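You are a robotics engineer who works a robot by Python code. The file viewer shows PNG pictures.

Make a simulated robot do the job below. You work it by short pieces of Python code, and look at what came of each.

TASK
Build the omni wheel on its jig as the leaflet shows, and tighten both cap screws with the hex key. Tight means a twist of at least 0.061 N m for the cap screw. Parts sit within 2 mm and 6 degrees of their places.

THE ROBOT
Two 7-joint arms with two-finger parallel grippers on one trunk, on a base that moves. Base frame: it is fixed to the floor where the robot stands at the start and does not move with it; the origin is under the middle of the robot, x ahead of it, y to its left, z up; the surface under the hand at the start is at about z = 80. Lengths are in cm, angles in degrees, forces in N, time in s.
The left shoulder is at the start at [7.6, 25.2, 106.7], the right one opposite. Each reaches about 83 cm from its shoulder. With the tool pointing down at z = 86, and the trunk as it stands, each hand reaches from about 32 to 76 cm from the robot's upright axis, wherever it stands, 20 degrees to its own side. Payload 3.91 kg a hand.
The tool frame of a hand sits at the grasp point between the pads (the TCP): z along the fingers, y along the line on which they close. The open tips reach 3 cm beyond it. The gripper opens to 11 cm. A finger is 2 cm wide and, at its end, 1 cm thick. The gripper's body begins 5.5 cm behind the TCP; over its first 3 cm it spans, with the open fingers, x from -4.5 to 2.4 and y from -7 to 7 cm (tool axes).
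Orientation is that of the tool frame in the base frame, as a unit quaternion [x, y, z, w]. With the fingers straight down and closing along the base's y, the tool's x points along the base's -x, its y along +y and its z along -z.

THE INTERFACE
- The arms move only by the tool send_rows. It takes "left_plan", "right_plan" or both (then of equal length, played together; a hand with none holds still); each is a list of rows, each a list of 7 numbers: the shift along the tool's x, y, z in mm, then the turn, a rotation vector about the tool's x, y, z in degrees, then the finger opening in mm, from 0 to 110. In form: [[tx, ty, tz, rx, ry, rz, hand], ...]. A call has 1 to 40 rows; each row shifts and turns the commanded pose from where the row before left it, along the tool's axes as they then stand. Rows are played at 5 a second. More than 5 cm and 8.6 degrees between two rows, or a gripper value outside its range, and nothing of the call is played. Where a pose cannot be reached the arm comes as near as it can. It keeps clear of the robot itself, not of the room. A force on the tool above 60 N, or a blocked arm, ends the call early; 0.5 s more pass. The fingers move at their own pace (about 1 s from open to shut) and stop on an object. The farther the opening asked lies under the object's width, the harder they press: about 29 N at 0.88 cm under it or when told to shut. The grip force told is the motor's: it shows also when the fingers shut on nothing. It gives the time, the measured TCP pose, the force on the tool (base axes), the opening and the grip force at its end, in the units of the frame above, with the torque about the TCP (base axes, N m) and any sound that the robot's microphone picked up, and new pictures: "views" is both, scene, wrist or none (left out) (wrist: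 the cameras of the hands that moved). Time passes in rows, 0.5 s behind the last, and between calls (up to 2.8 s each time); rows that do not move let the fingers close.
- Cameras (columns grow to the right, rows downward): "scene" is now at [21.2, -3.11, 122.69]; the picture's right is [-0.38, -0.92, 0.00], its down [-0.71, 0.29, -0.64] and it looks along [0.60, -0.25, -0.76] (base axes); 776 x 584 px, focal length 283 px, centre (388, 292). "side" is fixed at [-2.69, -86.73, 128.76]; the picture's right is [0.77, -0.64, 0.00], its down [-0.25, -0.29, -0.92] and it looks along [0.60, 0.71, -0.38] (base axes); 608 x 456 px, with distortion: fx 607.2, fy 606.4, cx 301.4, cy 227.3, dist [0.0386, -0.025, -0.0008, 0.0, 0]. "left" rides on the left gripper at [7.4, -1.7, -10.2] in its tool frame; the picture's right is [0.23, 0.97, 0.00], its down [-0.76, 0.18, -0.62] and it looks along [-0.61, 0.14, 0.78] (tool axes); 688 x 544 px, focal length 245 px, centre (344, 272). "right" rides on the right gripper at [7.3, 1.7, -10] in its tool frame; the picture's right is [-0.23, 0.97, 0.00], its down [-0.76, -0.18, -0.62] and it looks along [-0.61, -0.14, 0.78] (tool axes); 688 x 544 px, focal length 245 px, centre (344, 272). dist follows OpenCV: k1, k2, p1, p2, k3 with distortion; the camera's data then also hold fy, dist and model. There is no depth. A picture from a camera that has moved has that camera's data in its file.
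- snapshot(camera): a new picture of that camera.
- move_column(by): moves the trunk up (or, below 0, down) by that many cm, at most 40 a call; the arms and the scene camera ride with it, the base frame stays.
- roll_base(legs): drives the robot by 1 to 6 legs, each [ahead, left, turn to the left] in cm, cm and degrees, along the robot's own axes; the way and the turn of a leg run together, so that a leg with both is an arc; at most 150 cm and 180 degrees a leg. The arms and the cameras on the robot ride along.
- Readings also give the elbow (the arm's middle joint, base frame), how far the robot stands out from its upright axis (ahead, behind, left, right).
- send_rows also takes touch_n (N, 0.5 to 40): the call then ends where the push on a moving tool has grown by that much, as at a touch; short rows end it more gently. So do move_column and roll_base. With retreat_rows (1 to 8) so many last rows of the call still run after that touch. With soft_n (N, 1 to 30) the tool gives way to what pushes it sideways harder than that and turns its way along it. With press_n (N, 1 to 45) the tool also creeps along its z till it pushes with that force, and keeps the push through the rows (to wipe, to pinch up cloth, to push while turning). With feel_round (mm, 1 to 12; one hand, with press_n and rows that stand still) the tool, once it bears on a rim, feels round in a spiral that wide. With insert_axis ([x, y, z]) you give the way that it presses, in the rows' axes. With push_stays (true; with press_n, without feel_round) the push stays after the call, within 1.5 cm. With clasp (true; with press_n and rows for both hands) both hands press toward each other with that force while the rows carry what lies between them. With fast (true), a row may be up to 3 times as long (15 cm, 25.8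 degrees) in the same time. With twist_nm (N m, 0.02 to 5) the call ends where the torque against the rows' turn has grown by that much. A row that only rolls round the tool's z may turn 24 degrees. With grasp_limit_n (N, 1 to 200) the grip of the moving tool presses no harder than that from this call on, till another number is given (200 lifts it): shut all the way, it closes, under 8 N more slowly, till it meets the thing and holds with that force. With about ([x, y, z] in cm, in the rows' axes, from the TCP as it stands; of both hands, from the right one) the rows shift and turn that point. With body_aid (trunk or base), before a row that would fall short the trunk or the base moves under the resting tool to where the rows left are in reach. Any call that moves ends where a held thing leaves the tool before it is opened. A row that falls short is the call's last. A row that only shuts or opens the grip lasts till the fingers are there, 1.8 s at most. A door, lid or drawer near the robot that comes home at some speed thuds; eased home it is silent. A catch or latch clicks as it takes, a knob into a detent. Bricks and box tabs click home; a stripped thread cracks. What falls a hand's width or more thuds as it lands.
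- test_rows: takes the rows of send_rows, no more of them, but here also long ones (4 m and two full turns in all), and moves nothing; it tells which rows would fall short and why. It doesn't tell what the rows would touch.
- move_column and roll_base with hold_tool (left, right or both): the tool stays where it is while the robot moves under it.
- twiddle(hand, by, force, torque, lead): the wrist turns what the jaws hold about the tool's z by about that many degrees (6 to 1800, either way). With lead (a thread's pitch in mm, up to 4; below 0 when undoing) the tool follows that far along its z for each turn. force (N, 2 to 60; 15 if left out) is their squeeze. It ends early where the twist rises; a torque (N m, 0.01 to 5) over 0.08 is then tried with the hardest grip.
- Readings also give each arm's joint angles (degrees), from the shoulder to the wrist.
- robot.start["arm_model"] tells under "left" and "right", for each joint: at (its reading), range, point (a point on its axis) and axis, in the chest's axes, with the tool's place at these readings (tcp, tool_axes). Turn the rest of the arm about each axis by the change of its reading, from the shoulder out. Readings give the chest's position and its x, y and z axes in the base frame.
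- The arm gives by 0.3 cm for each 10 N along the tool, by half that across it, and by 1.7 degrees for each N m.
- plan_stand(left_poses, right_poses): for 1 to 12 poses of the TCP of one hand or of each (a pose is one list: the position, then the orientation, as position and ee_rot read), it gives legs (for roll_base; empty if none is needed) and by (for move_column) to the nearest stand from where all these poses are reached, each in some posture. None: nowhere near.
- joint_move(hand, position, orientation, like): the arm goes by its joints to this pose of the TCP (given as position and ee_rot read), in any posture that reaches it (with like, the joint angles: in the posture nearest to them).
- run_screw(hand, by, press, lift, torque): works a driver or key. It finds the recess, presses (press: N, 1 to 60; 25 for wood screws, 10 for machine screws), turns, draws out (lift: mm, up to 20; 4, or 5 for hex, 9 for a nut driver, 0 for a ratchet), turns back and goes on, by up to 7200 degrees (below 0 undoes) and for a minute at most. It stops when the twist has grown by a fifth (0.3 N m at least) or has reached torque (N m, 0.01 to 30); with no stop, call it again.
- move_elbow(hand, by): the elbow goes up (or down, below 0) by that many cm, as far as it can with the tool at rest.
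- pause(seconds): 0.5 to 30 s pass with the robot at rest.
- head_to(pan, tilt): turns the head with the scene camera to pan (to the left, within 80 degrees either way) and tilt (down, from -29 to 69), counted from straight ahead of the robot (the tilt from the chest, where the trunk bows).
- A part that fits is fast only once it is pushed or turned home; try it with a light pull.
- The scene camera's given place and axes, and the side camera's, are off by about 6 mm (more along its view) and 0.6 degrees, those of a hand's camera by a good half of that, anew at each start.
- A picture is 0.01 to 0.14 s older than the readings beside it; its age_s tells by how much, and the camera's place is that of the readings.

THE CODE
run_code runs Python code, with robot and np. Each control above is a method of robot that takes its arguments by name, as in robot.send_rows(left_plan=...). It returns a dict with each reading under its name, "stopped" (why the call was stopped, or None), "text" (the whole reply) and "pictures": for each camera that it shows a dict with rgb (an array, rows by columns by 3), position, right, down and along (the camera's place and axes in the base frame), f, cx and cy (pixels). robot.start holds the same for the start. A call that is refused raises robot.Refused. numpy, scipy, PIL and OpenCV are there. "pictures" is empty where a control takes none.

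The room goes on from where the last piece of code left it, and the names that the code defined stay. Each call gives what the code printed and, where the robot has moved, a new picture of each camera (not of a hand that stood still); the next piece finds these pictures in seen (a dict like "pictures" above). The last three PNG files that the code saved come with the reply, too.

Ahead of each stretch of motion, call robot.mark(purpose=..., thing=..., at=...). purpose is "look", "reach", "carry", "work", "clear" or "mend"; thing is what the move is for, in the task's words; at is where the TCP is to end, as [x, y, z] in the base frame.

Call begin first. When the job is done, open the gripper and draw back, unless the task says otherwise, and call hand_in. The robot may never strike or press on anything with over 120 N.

Request:
begin()

```text
The code runs in /workdir/runs/start0.
t: 0.0
left_position: [45.8, 7.8, 110.19]
left_ee_rot: [0.0, 1.0, 0.0, 0.0]
left_force: [0.4, -0.8, 0.5]
left_ft_torque: [0.0, -0.02, 0.04]
left_grip_width: 11.01
left_gripper_force: 0.1
left_joint angles: [135.5, 21.0, -67.6, 95.5, -73.3, 115.2, -99.1]
left_elbow: [38.73, 34.46, 115.09]
right_position: [44.45, -31.39, 114.0]
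right_ee_rot: [0.001, 1.0, 0.0, 0.0]
right_force: [0.2, 0.1, 0.0]
right_ft_torque: [0.02, 0.02, -0.02]
right_grip_width: 11.01
right_gripper_force: 0.0
right_joint angles: [12.6, 135.8, 39.4, 100.0, 134.0, -92.4, 34.8]
right_elbow: [18.32, -46.89, 129.63]
trunk travel left (down, up): [-33.0, 18.4]
robot x, y, heading: [-0.03, 0.1, 0.0]
stands out: [50.4, 31.0, 41.7, 55.2]
chest position: [5.93, -0.05, 107.72]
chest axes: [[0.8485, 0.0, -0.5293], [0.0, 1.0, 0.0], [0.5293, 0.0, 0.8485]]
head pan, tilt: [-22.6, 49.9]
at 0 s; pictures: scene, right, left, side
```

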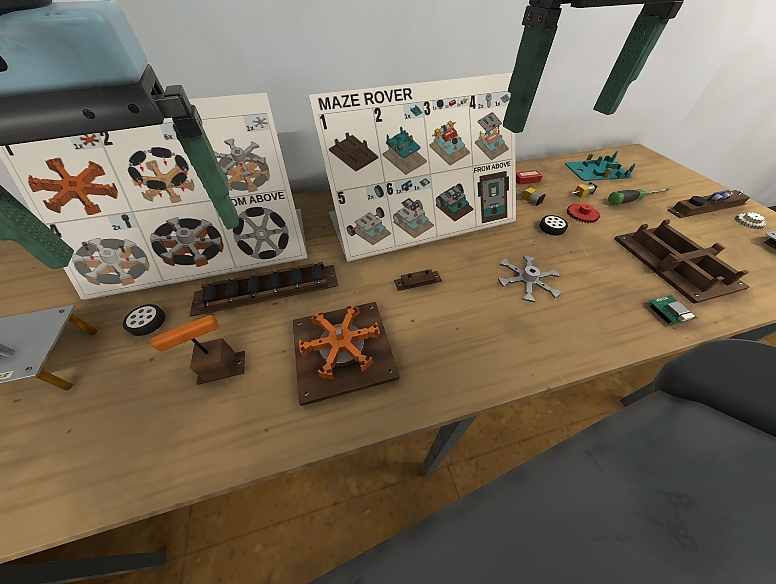

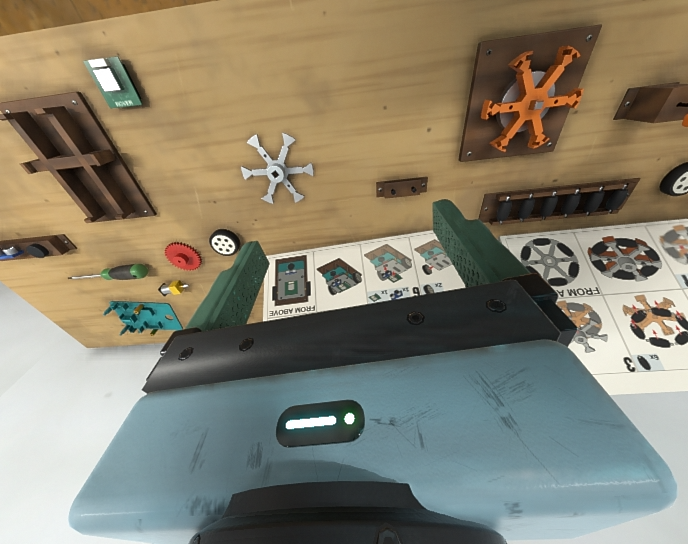

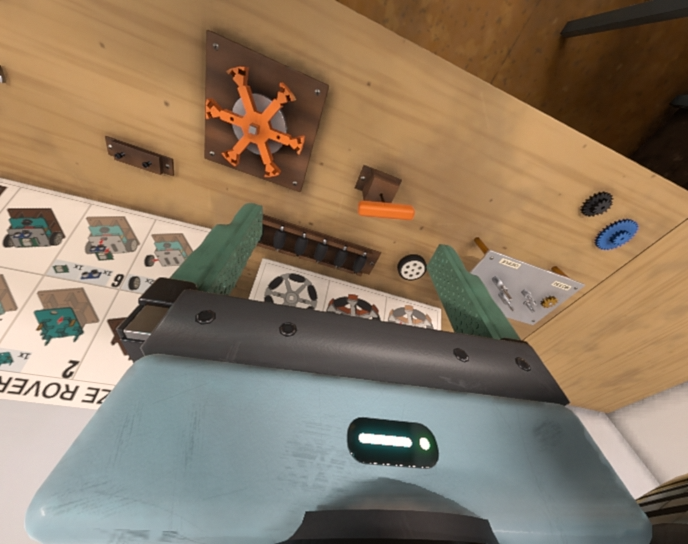

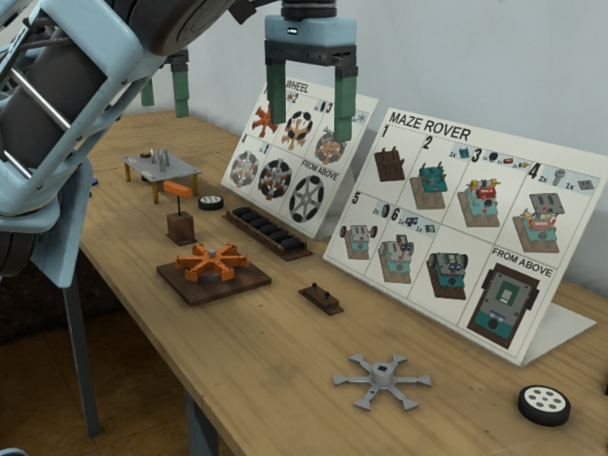

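```python
import numpy as np, cv2, json
from PIL import Image
print(robot.start.keys())
print(robot.start['text'])
print(robot.start['arm_model'])
P=robot.start['pictures']
for k,v in P.items():
    print(k,{a:b for a,b in v.items() if a!='rgb'})
def crop(pic,x0,y0,x1,y1,s,name):
    a=pic['rgb'] if isinstance(pic,dict) else pic
    im=Image.fromarray(np.asarray(a,dtype=np.uint8)[y0:y1,x0:x1]).resize((int((x1-x0)*s),int((y1-y0)*s)),Image.LANCZOS)
    im.save(name)
crop(P['scene'],0,80,340,330,4,'a.png')
crop(P['side'],140,60,400,320,4,'b.png')
crop(P['right'],440,10,688,400,3,'c.png')
```

```text
dict_keys(['stopped', 'text', 't', 'left_position', 'left_ee_rot', 'left_force', 'left_ft_torque', 'left_grip_width', 'left_gripper_force', 'left_joint angles', 'left_elbow', 'right_position', 'right_ee_rot', 'right_force', 'right_ft_torque', 'right_grip_width', 'right_gripper_force', 'right_joint angles', 'right_elbow', 'trunk travel left (down, up)', 'robot x, y, heading', 'stands out', 'chest position', 'chest axes', 'head pan, tilt', 'pictures', 'arm_model'])
t: 0.0
left_position: [45.8, 7.8, 110.19]
left_ee_rot: [0.0, 1.0, 0.0, 0.0]
left_force: [0.4, -0.8, 0.5]
left_ft_torque: [0.0, -0.02, 0.04]
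left_grip_width: 11.01
left_gripper_force: 0.1
left_joint angles: [135.5, 21.0, -67.6, 95.5, -73.3, 115.2, -99.1]
left_elbow: [38.73, 34.46, 115.09]
right_position: [44.45, -31.39, 114.0]
right_ee_rot: [0.001, 1.0, 0.0, 0.0]
right_force: [0.2, 0.1, 0.0]
right_ft_torque: [0.02, 0.02, -0.02]
right_grip_width: 11.01
right_gripper_force: 0.0
right_joint angles: [12.6, 135.8, 39.4, 100.0, 134.0, -92.4, 34.8]
right_elbow: [18.32, -46.89, 129.63]
trunk travel left (down, up): [-33.0, 18.4]
robot x, y, heading: [-0.03, 0.1, 0.0]
stands out: [50.4, 31.0, 41.7, 55.2]
chest position: [5.93, -0.05, 107.72]
chest axes: [[0.8485, 0.0, -0.5293], [0.0, 1.0, 0.0], [0.5293, 0.0, 0.8485]]
head pan, tilt: [-22.6, 49.9]
{'left': {'at': [135.51, 20.96, -67.57, 95.53, -73.27, 115.16, -99.14], 'range': [[-66.0, 170.0], [-23.0, 147.0], [-147.0, 147.0], [2.0, 144.0], [-164.0, 164.0], [-115.0, 115.0], [-172.0, 172.0]], 'point': [[2.0, 18.2, 0.0], [2.0, 25.2, 0.0], [8.53, 28.77, 6.65], [23.66, 34.51, 23.68], [24.59, 26.55, 30.11], [22.43, 7.88, 39.23], [25.34, 7.88, 34.57]], 'axis': [[0.0, -1.0, 0.0], [-0.7133, 0.0, 0.7008], [-0.6545, -0.3577, -0.6662], [0.755, -0.3564, -0.5504], [0.1034, 0.8936, -0.4368], [0.8375, 0.1587, 0.5229], [-0.5297, 0.0001, 0.8482]], 'slides': [False, False, False, False, False, False, False], 'tcp': [32.49, 7.88, 23.12], 'tool_axes': [[-0.8482, 0.0001, -0.5297], [0.0001, 1.0, 0.0], [0.5297, -0.0001, -0.8482]]}, 'right': {'at': [12.58, 135.79, 39.45, 100.03, 133.98, -92.39, 34.78], 'range': [[-66.0, 170.0], [-23.0, 147.0], [-147.0, 147.0], [2.0, 144.0], [-164.0, 164.0], [-115.0, 115.0], [-172.0, 172.0]], 'point': [[2.0, -18.2, 0.0], [2.0, -25.2, 0.0], [0.44, -32.16, 6.99], [-1.23, -47.04, 25.09], [5.28, -43.26, 32.08], [19.37, -31.35, 41.89], [22.28, -31.35, 37.22]], 'axis':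 [[0.0, -1.0, 0.0], [-0.976, 0.0, -0.2179], [-0.1562, -0.6972, 0.6996], [-0.7374, 0.5536, 0.387], [0.6743, 0.57, 0.4695], [0.4838, -0.8213, 0.3023], [0.5293, -0.0005, -0.8484]], 'slides': [False, False, False, False, False, False, False], 'tcp': [29.43, -31.36, 25.77], 'tool_axes': [[-0.8484, -0.0001, -0.5293], [0.0002, 1.0, -0.0005], [0.5293, -0.0005, -0.8484]]}}
scene {'position': array([ 21.2 ,  -3.11, 122.69]), 'right': array([-0.3844, -0.9232,  0.    ]), 'down': array([-0.7057,  0.2938, -0.6448]), 'along': array([ 0.5952, -0.2478, -0.7644]), 'f': 282.9, 'cx': 388.0, 'cy': 292.0, 'age_s': 0.041}
right {'position': array([ 37.38, -29.54, 124.17]), 'right': array([ 2.267e-01,  9.740e-01, -5.000e-04]), 'down': array([ 0.7613, -0.1769,  0.6239]), 'along': array([ 0.6076, -0.1418, -0.7815]), 'f': 245.4, 'cx': 344.0, 'cy': 272.0, 'age_s': 0.045}
left {'position': array([ 38.33,   6.18, 120.37]), 'right': array([-2.269e-01,  9.739e-01, -8.000e-04]), 'down': array([0.7622, 0.178 , 0.6224]), 'along': array([ 0.6063,  0.1406, -0.7827]), 'f': 245.4, 'cx': 344.0, 'cy': 272.0, 'age_s': 0.044}
side {'position': array([ -2.69, -86.73, 128.76]), 'right': array([ 0.7651, -0.6439,  0.    ]), 'down': array([-0.2457, -0.292 , -0.9243]), 'along': array([ 0.5952,  0.7072, -0.3817]), 'f': 607.2, 'cx': 301.4, 'cy': 227.3, 'fy': 606.4, 'dist': array([ 0.0386, -0.025 , -0.0008,  0.    ,  0.    ]), 'model': 'radial', 'age_s': 0.052}
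at 0 s; pictures: a.png, b.png, c.png
```

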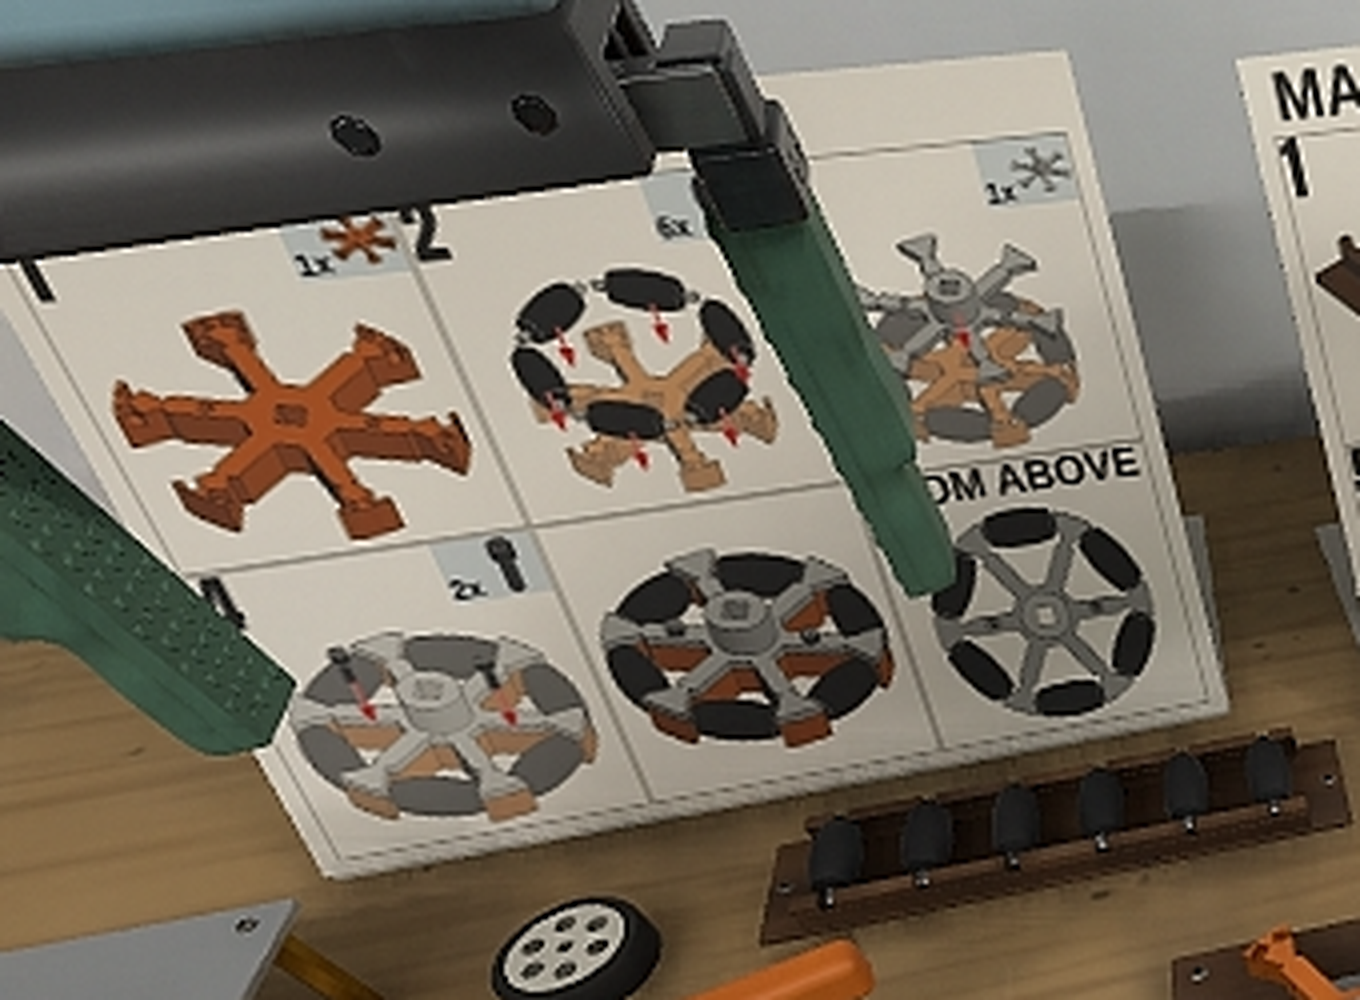

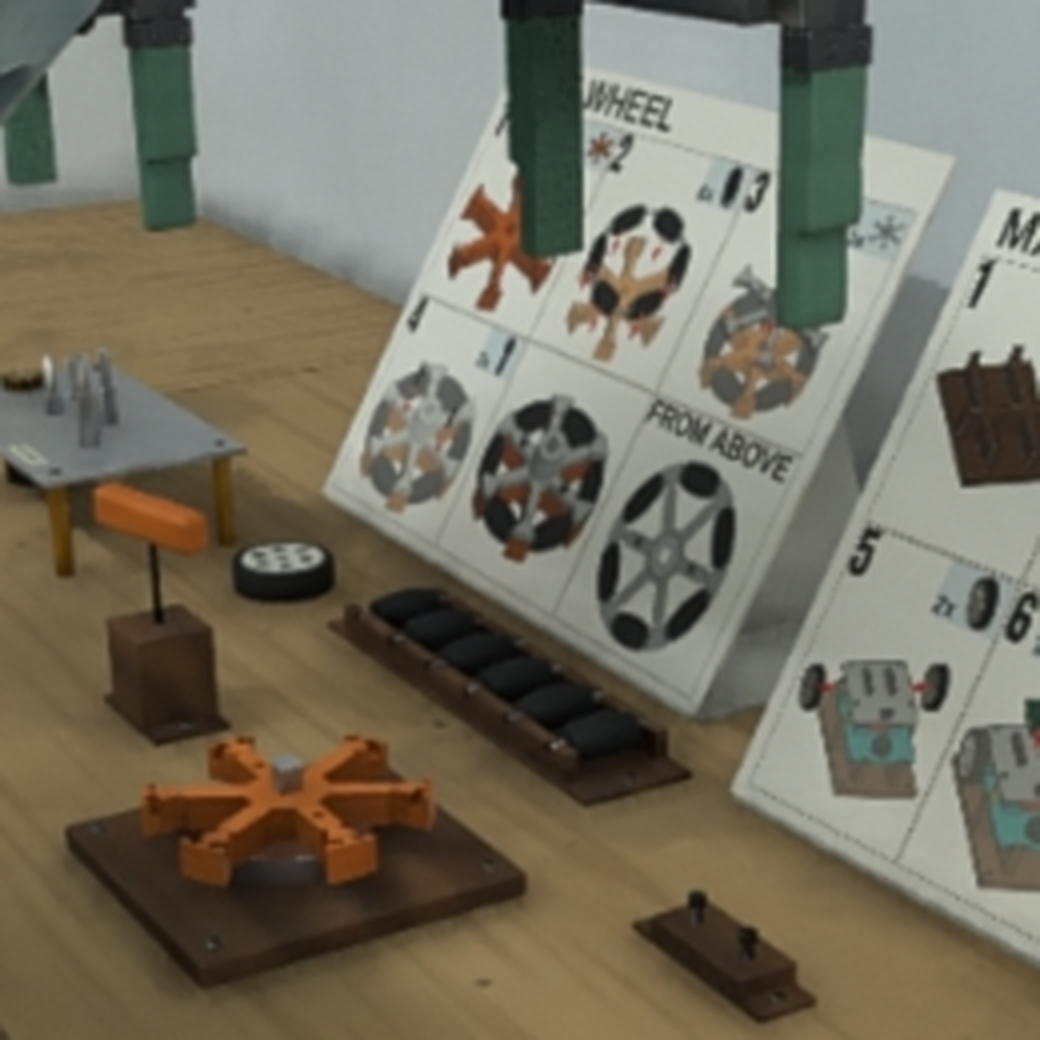

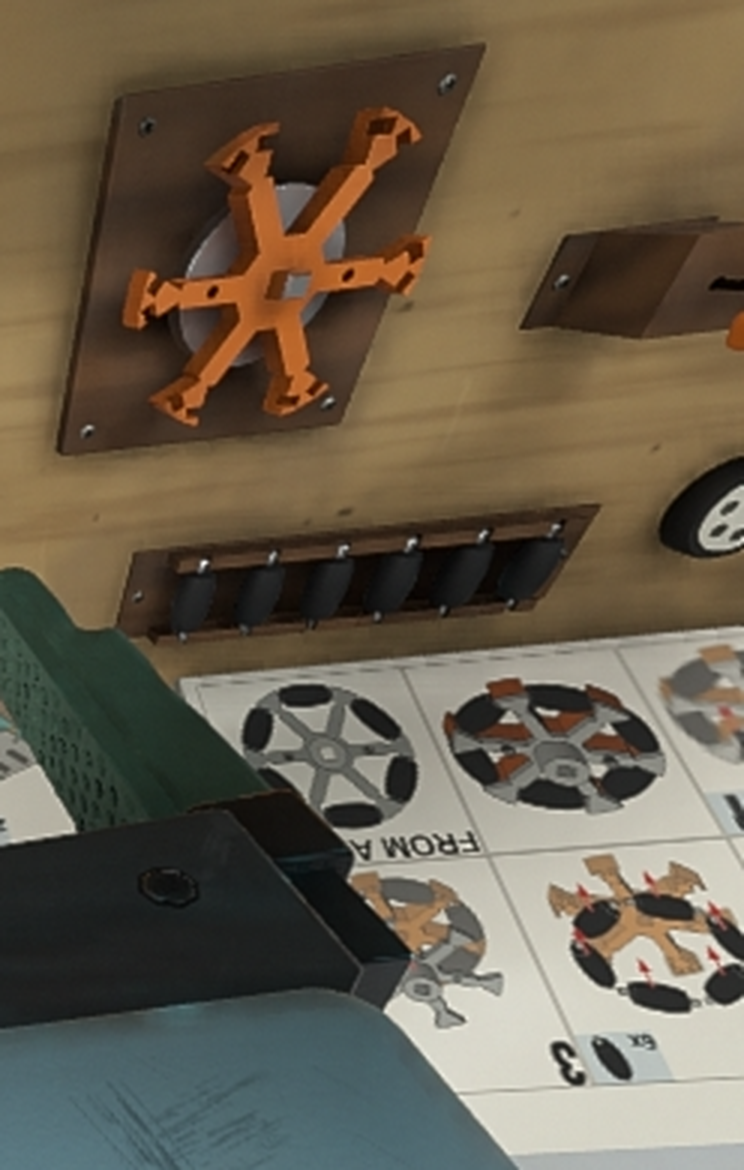

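```python
from scipy.spatial.transform import Rotation as Rot
from scipy.optimize import least_squares
def snap(cam,n=4):
    acc=[];
    for i in range(n):
        r=robot.snapshot(camera=cam); p=r['pictures'][cam]; acc.append(p['rgb'].astype(np.float32))
    p=dict(p); p['rgb']=np.clip(np.mean(acc,0)+0.5,0,255).astype(np.uint8); p['raw']=acc
    return p
r=robot.snapshot(camera='scene'); print(r.keys()); print(r['text'])
S0={c:snap(c,5) for c in ['scene','side','left','right']}
def cropg(pic,x0,y0,x1,y1,s,name,gamma=1.0,grid=10,pts=None):
    a=pic['rgb'] if isinstance(pic,dict) else pic
    a=np.asarray(a,dtype=np.uint8)[y0:y1,x0:x1]
    a=(255*(a/255.)**gamma).astype(np.uint8)
    im=cv2.resize(a,None,fx=s,fy=s,interpolation=cv2.INTER_CUBIC)
    if grid:
        for x in range((x0//grid+1)*grid,x1,grid):
            X=int((x-x0+0.5)*s); cv2.line(im,(X,0),(X,8),(255,255,0),1); cv2.putText(im,str(x),(X-12,20),cv2.FONT_HERSHEY_SIMPLEX,0.4,(255,255,0),1)
        for y in range((y0//grid+1)*grid,y1,grid):
            Y=int((y-y0+0.5)*s); cv2.line(im,(0,Y),(8,Y),(255,255,0),1); cv2.putText(im,str(y),(10,Y+4),cv2.FONT_HERSHEY_SIMPLEX,0.4,(255,255,0),1)
    if pts is not None:
        for p in pts:
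            X=int(round((p[0]-x0+0.5)*s-0.5));Y=int(round((p[1]-y0+0.5)*s-0.5))
            cv2.drawMarker(im,(X,Y),(0,255,255),cv2.MARKER_CROSS,9,1)
    if name: Image.fromarray(im).save(name)
    return im
cropg(S0['scene'],285,295,410,410,9,'a.png')
cropg(S0['right'],230,120,330,215,10,'b.png')
cropg(S0['left'],195,20,335,200,7,'c.png')
```

```text
dict_keys(['stopped', 'text', 'taken', 'pictures'])
taken
at 0 s; pictures: a.png, b.png, c.png
```

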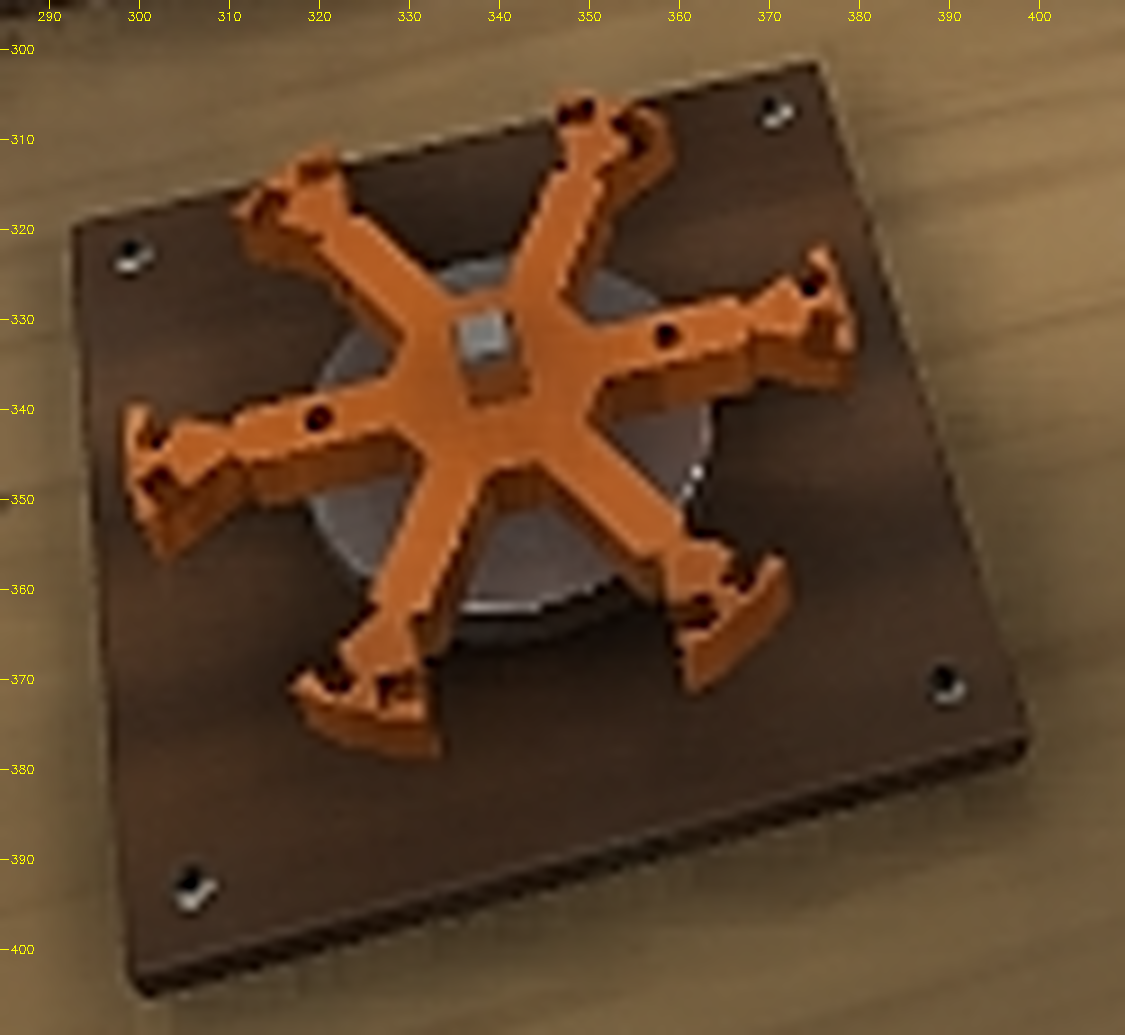

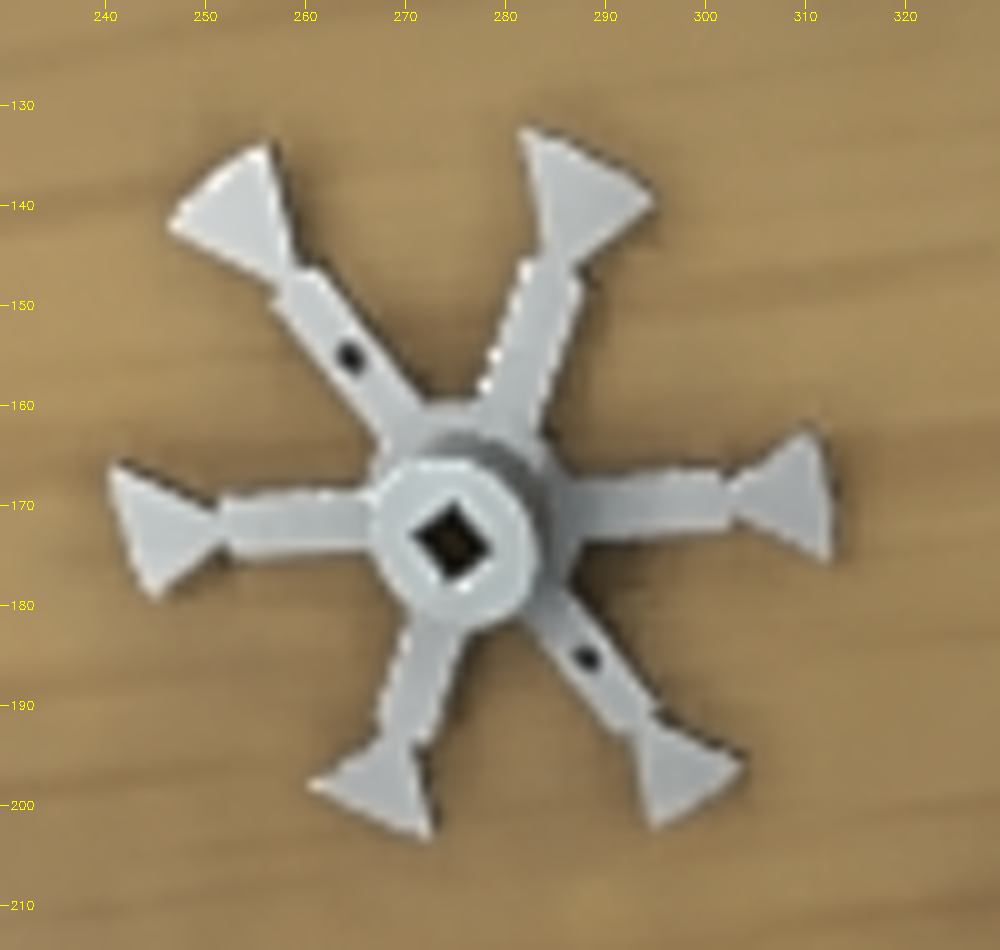

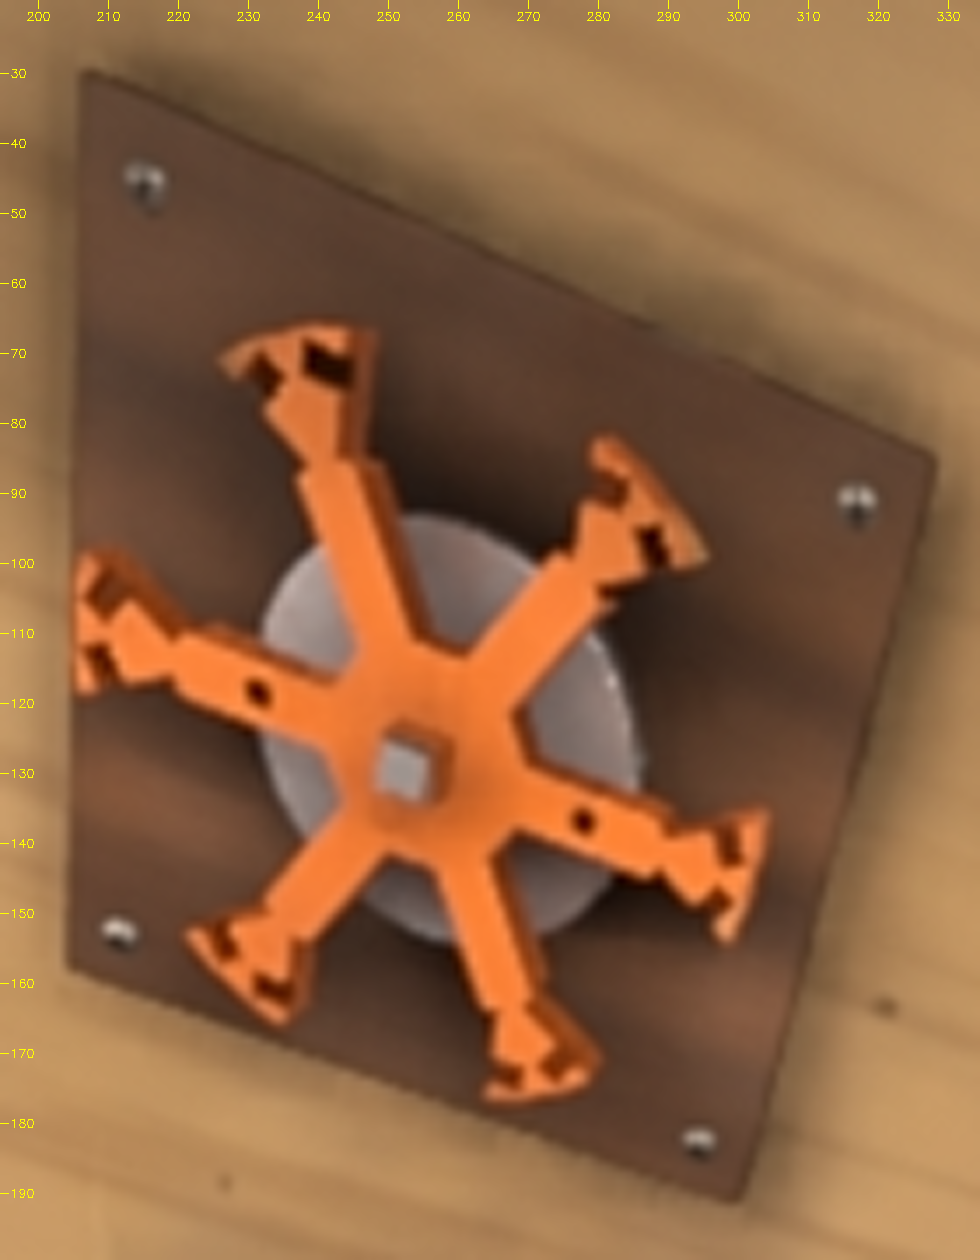

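```python
cropg(S0['right'],450,15,610,170,7,'a.png')
cropg(S0['side'],150,230,280,315,9,'b.png',gamma=0.7)
cropg(S0['right'],470,165,650,235,8,'c.png',gamma=0.6)
```

```text
at 0 s; pictures: a.png, b.png, c.png
```

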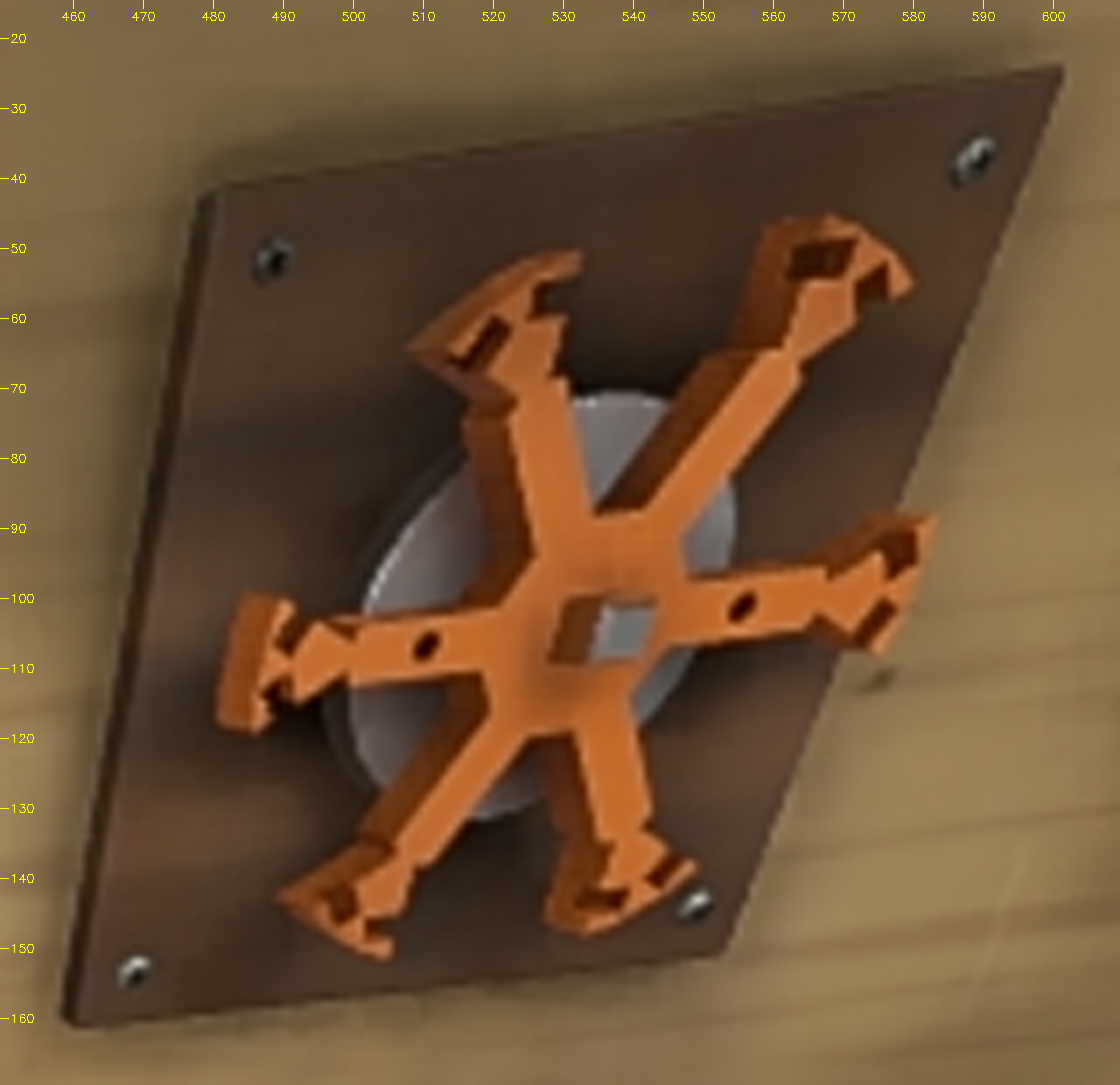

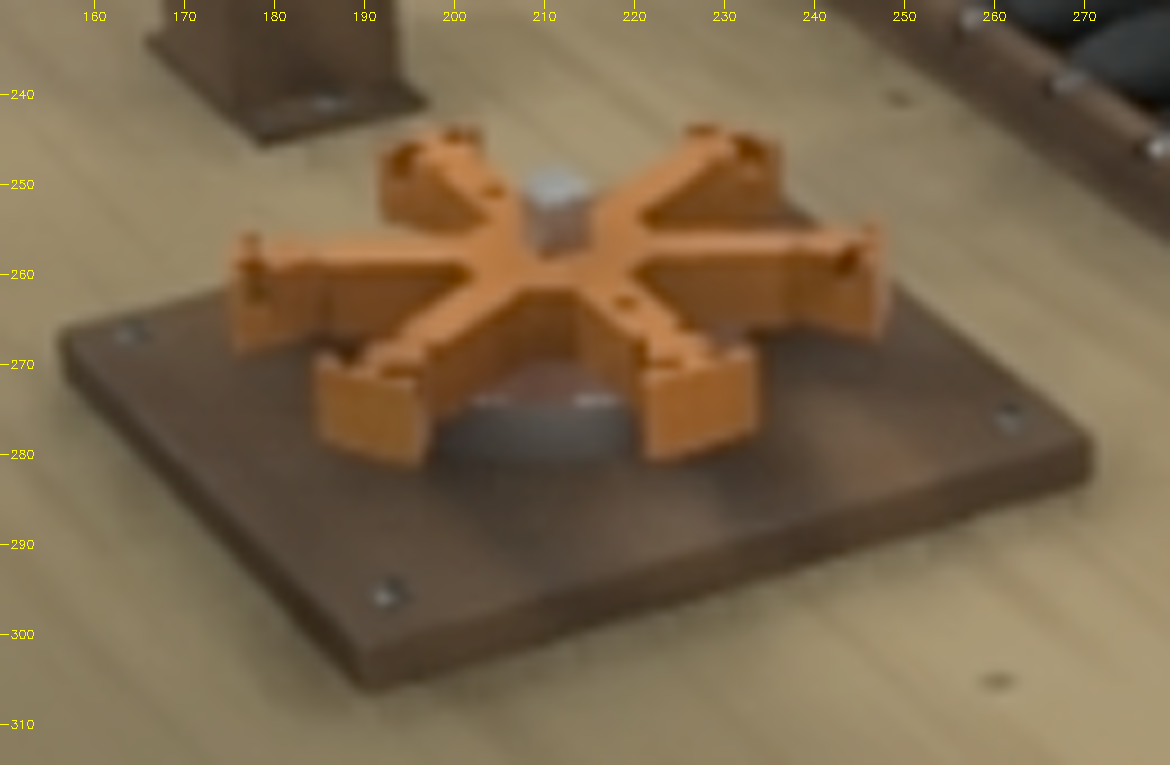

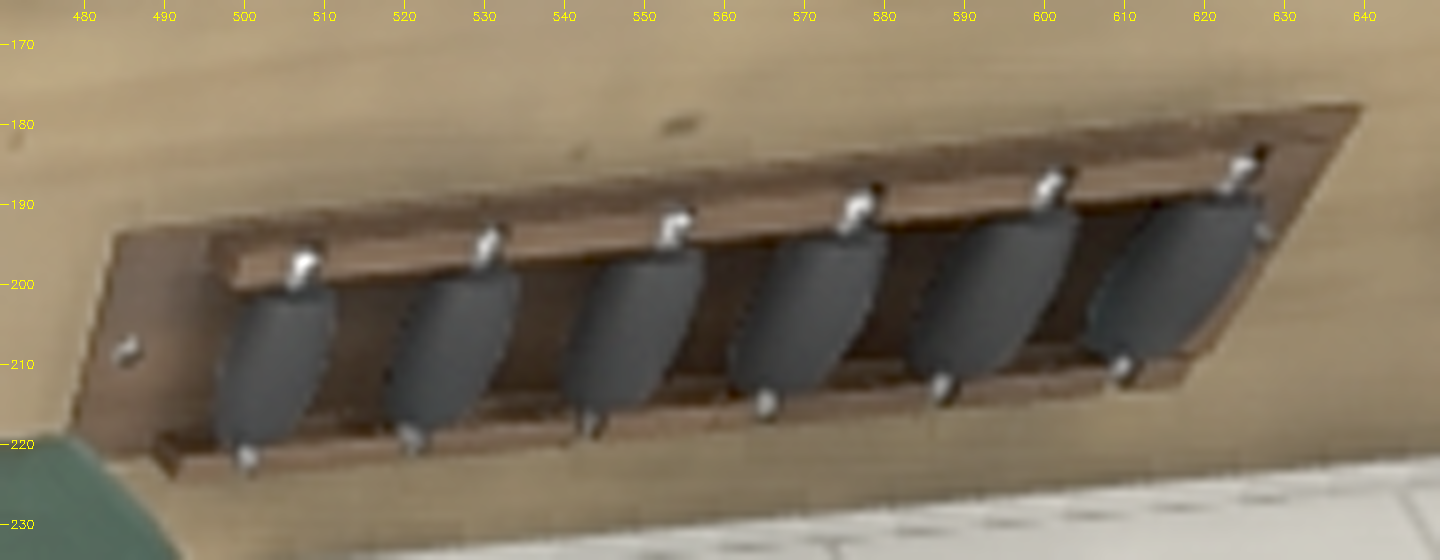

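```python
cropg(S0['scene'],185,250,345,325,9,'a.png',gamma=0.55)
cropg(S0['side'],215,195,320,270,11,'b.png',gamma=0.6)
cropg(S0['left'],250,205,390,285,10,'c.png',gamma=0.6)
```

```text
at 0 s; pictures: a.png, b.png, c.png
```

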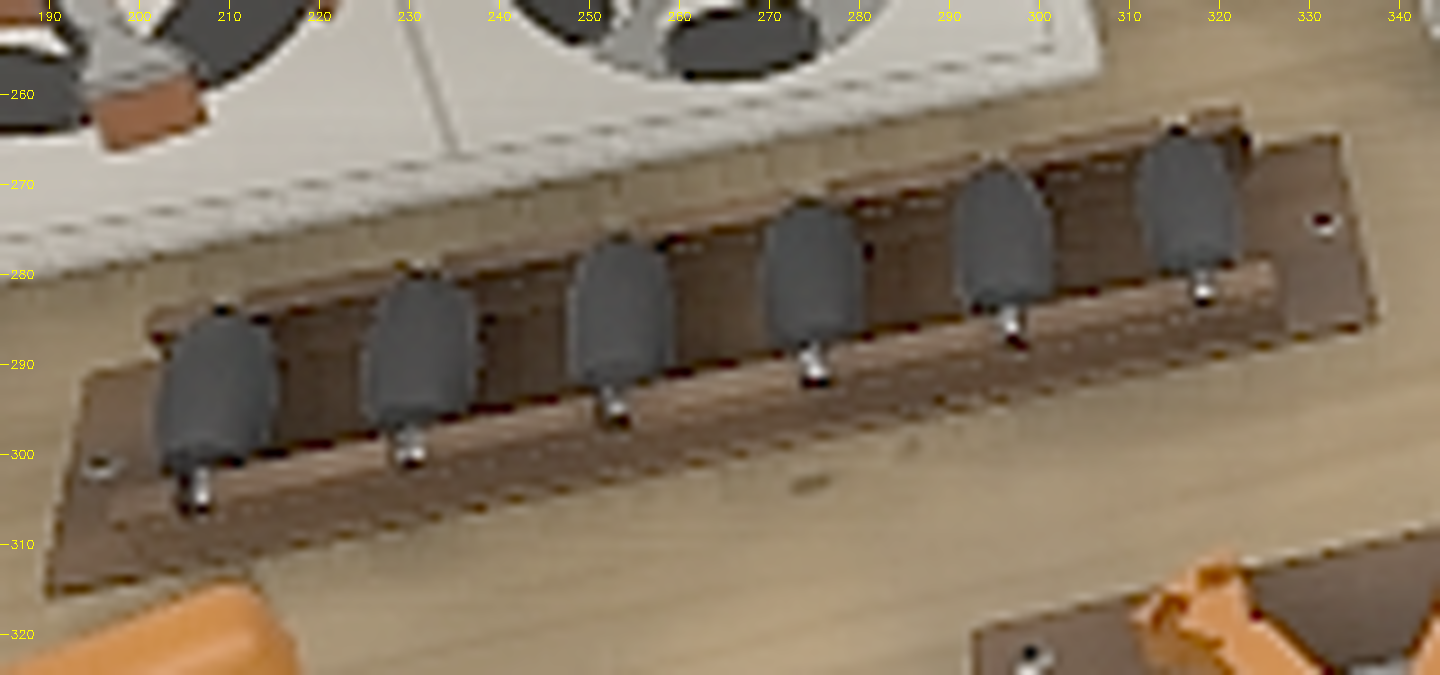

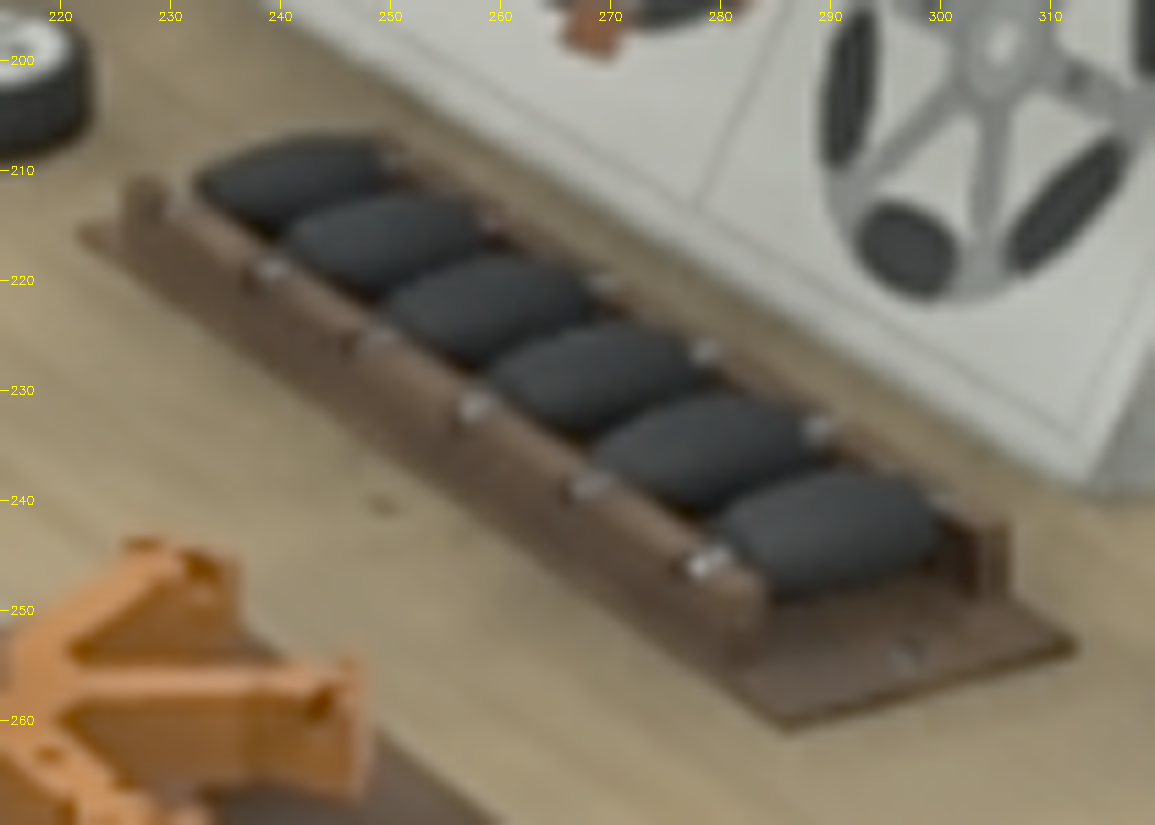

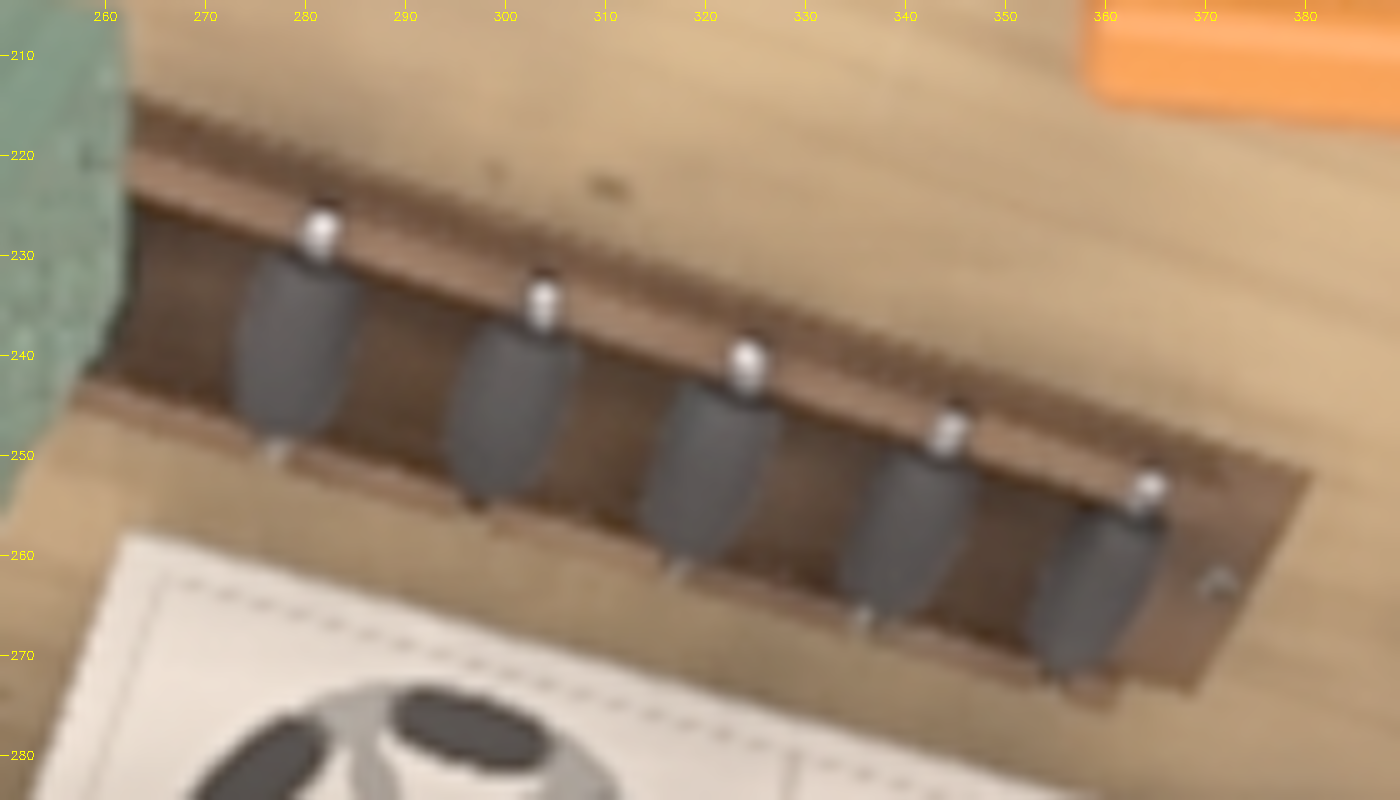

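```python
def tile(ims,name,cols=2):
    h=max(i.shape[0] for i in ims); w=max(i.shape[1] for i in ims)
    rows=(len(ims)+cols-1)//cols
    out=np.zeros((rows*h,cols*w,3),np.uint8)
    for k,i in enumerate(ims):
        out[(k//cols)*h:(k//cols)*h+i.shape[0],(k%cols)*w:(k%cols)*w+i.shape[1]]=i
    Image.fromarray(out).save(name)
tile([cropg(S0['scene'],380,255,460,305,9,None,gamma=0.6),cropg(S0['side'],280,272,360,322,9,None,gamma=0.6),
      cropg(S0['left'],100,130,180,180,9,None,gamma=0.6),cropg(S0['right'],360,165,440,215,9,None,gamma=0.6)],'a.png')
tile([cropg(S0['scene'],145,305,255,390,6,None,gamma=0.6),cropg(S0['side'],130,170,240,255,6,None,gamma=0.6),
      cropg(S0['left'],330,150,440,235,6,None,gamma=0.6),cropg(S0['right'],578,60,688,145,6,None,gamma=0.6)],'b.png')
tile([cropg(S0['scene'],490,245,570,310,10,None,gamma=0.8),cropg(S0['side'],325,345,440,420,10,None,gamma=0.8)],'c.png',1)
```

```text
at 0 s; pictures: a.png, b.png, c.png
```

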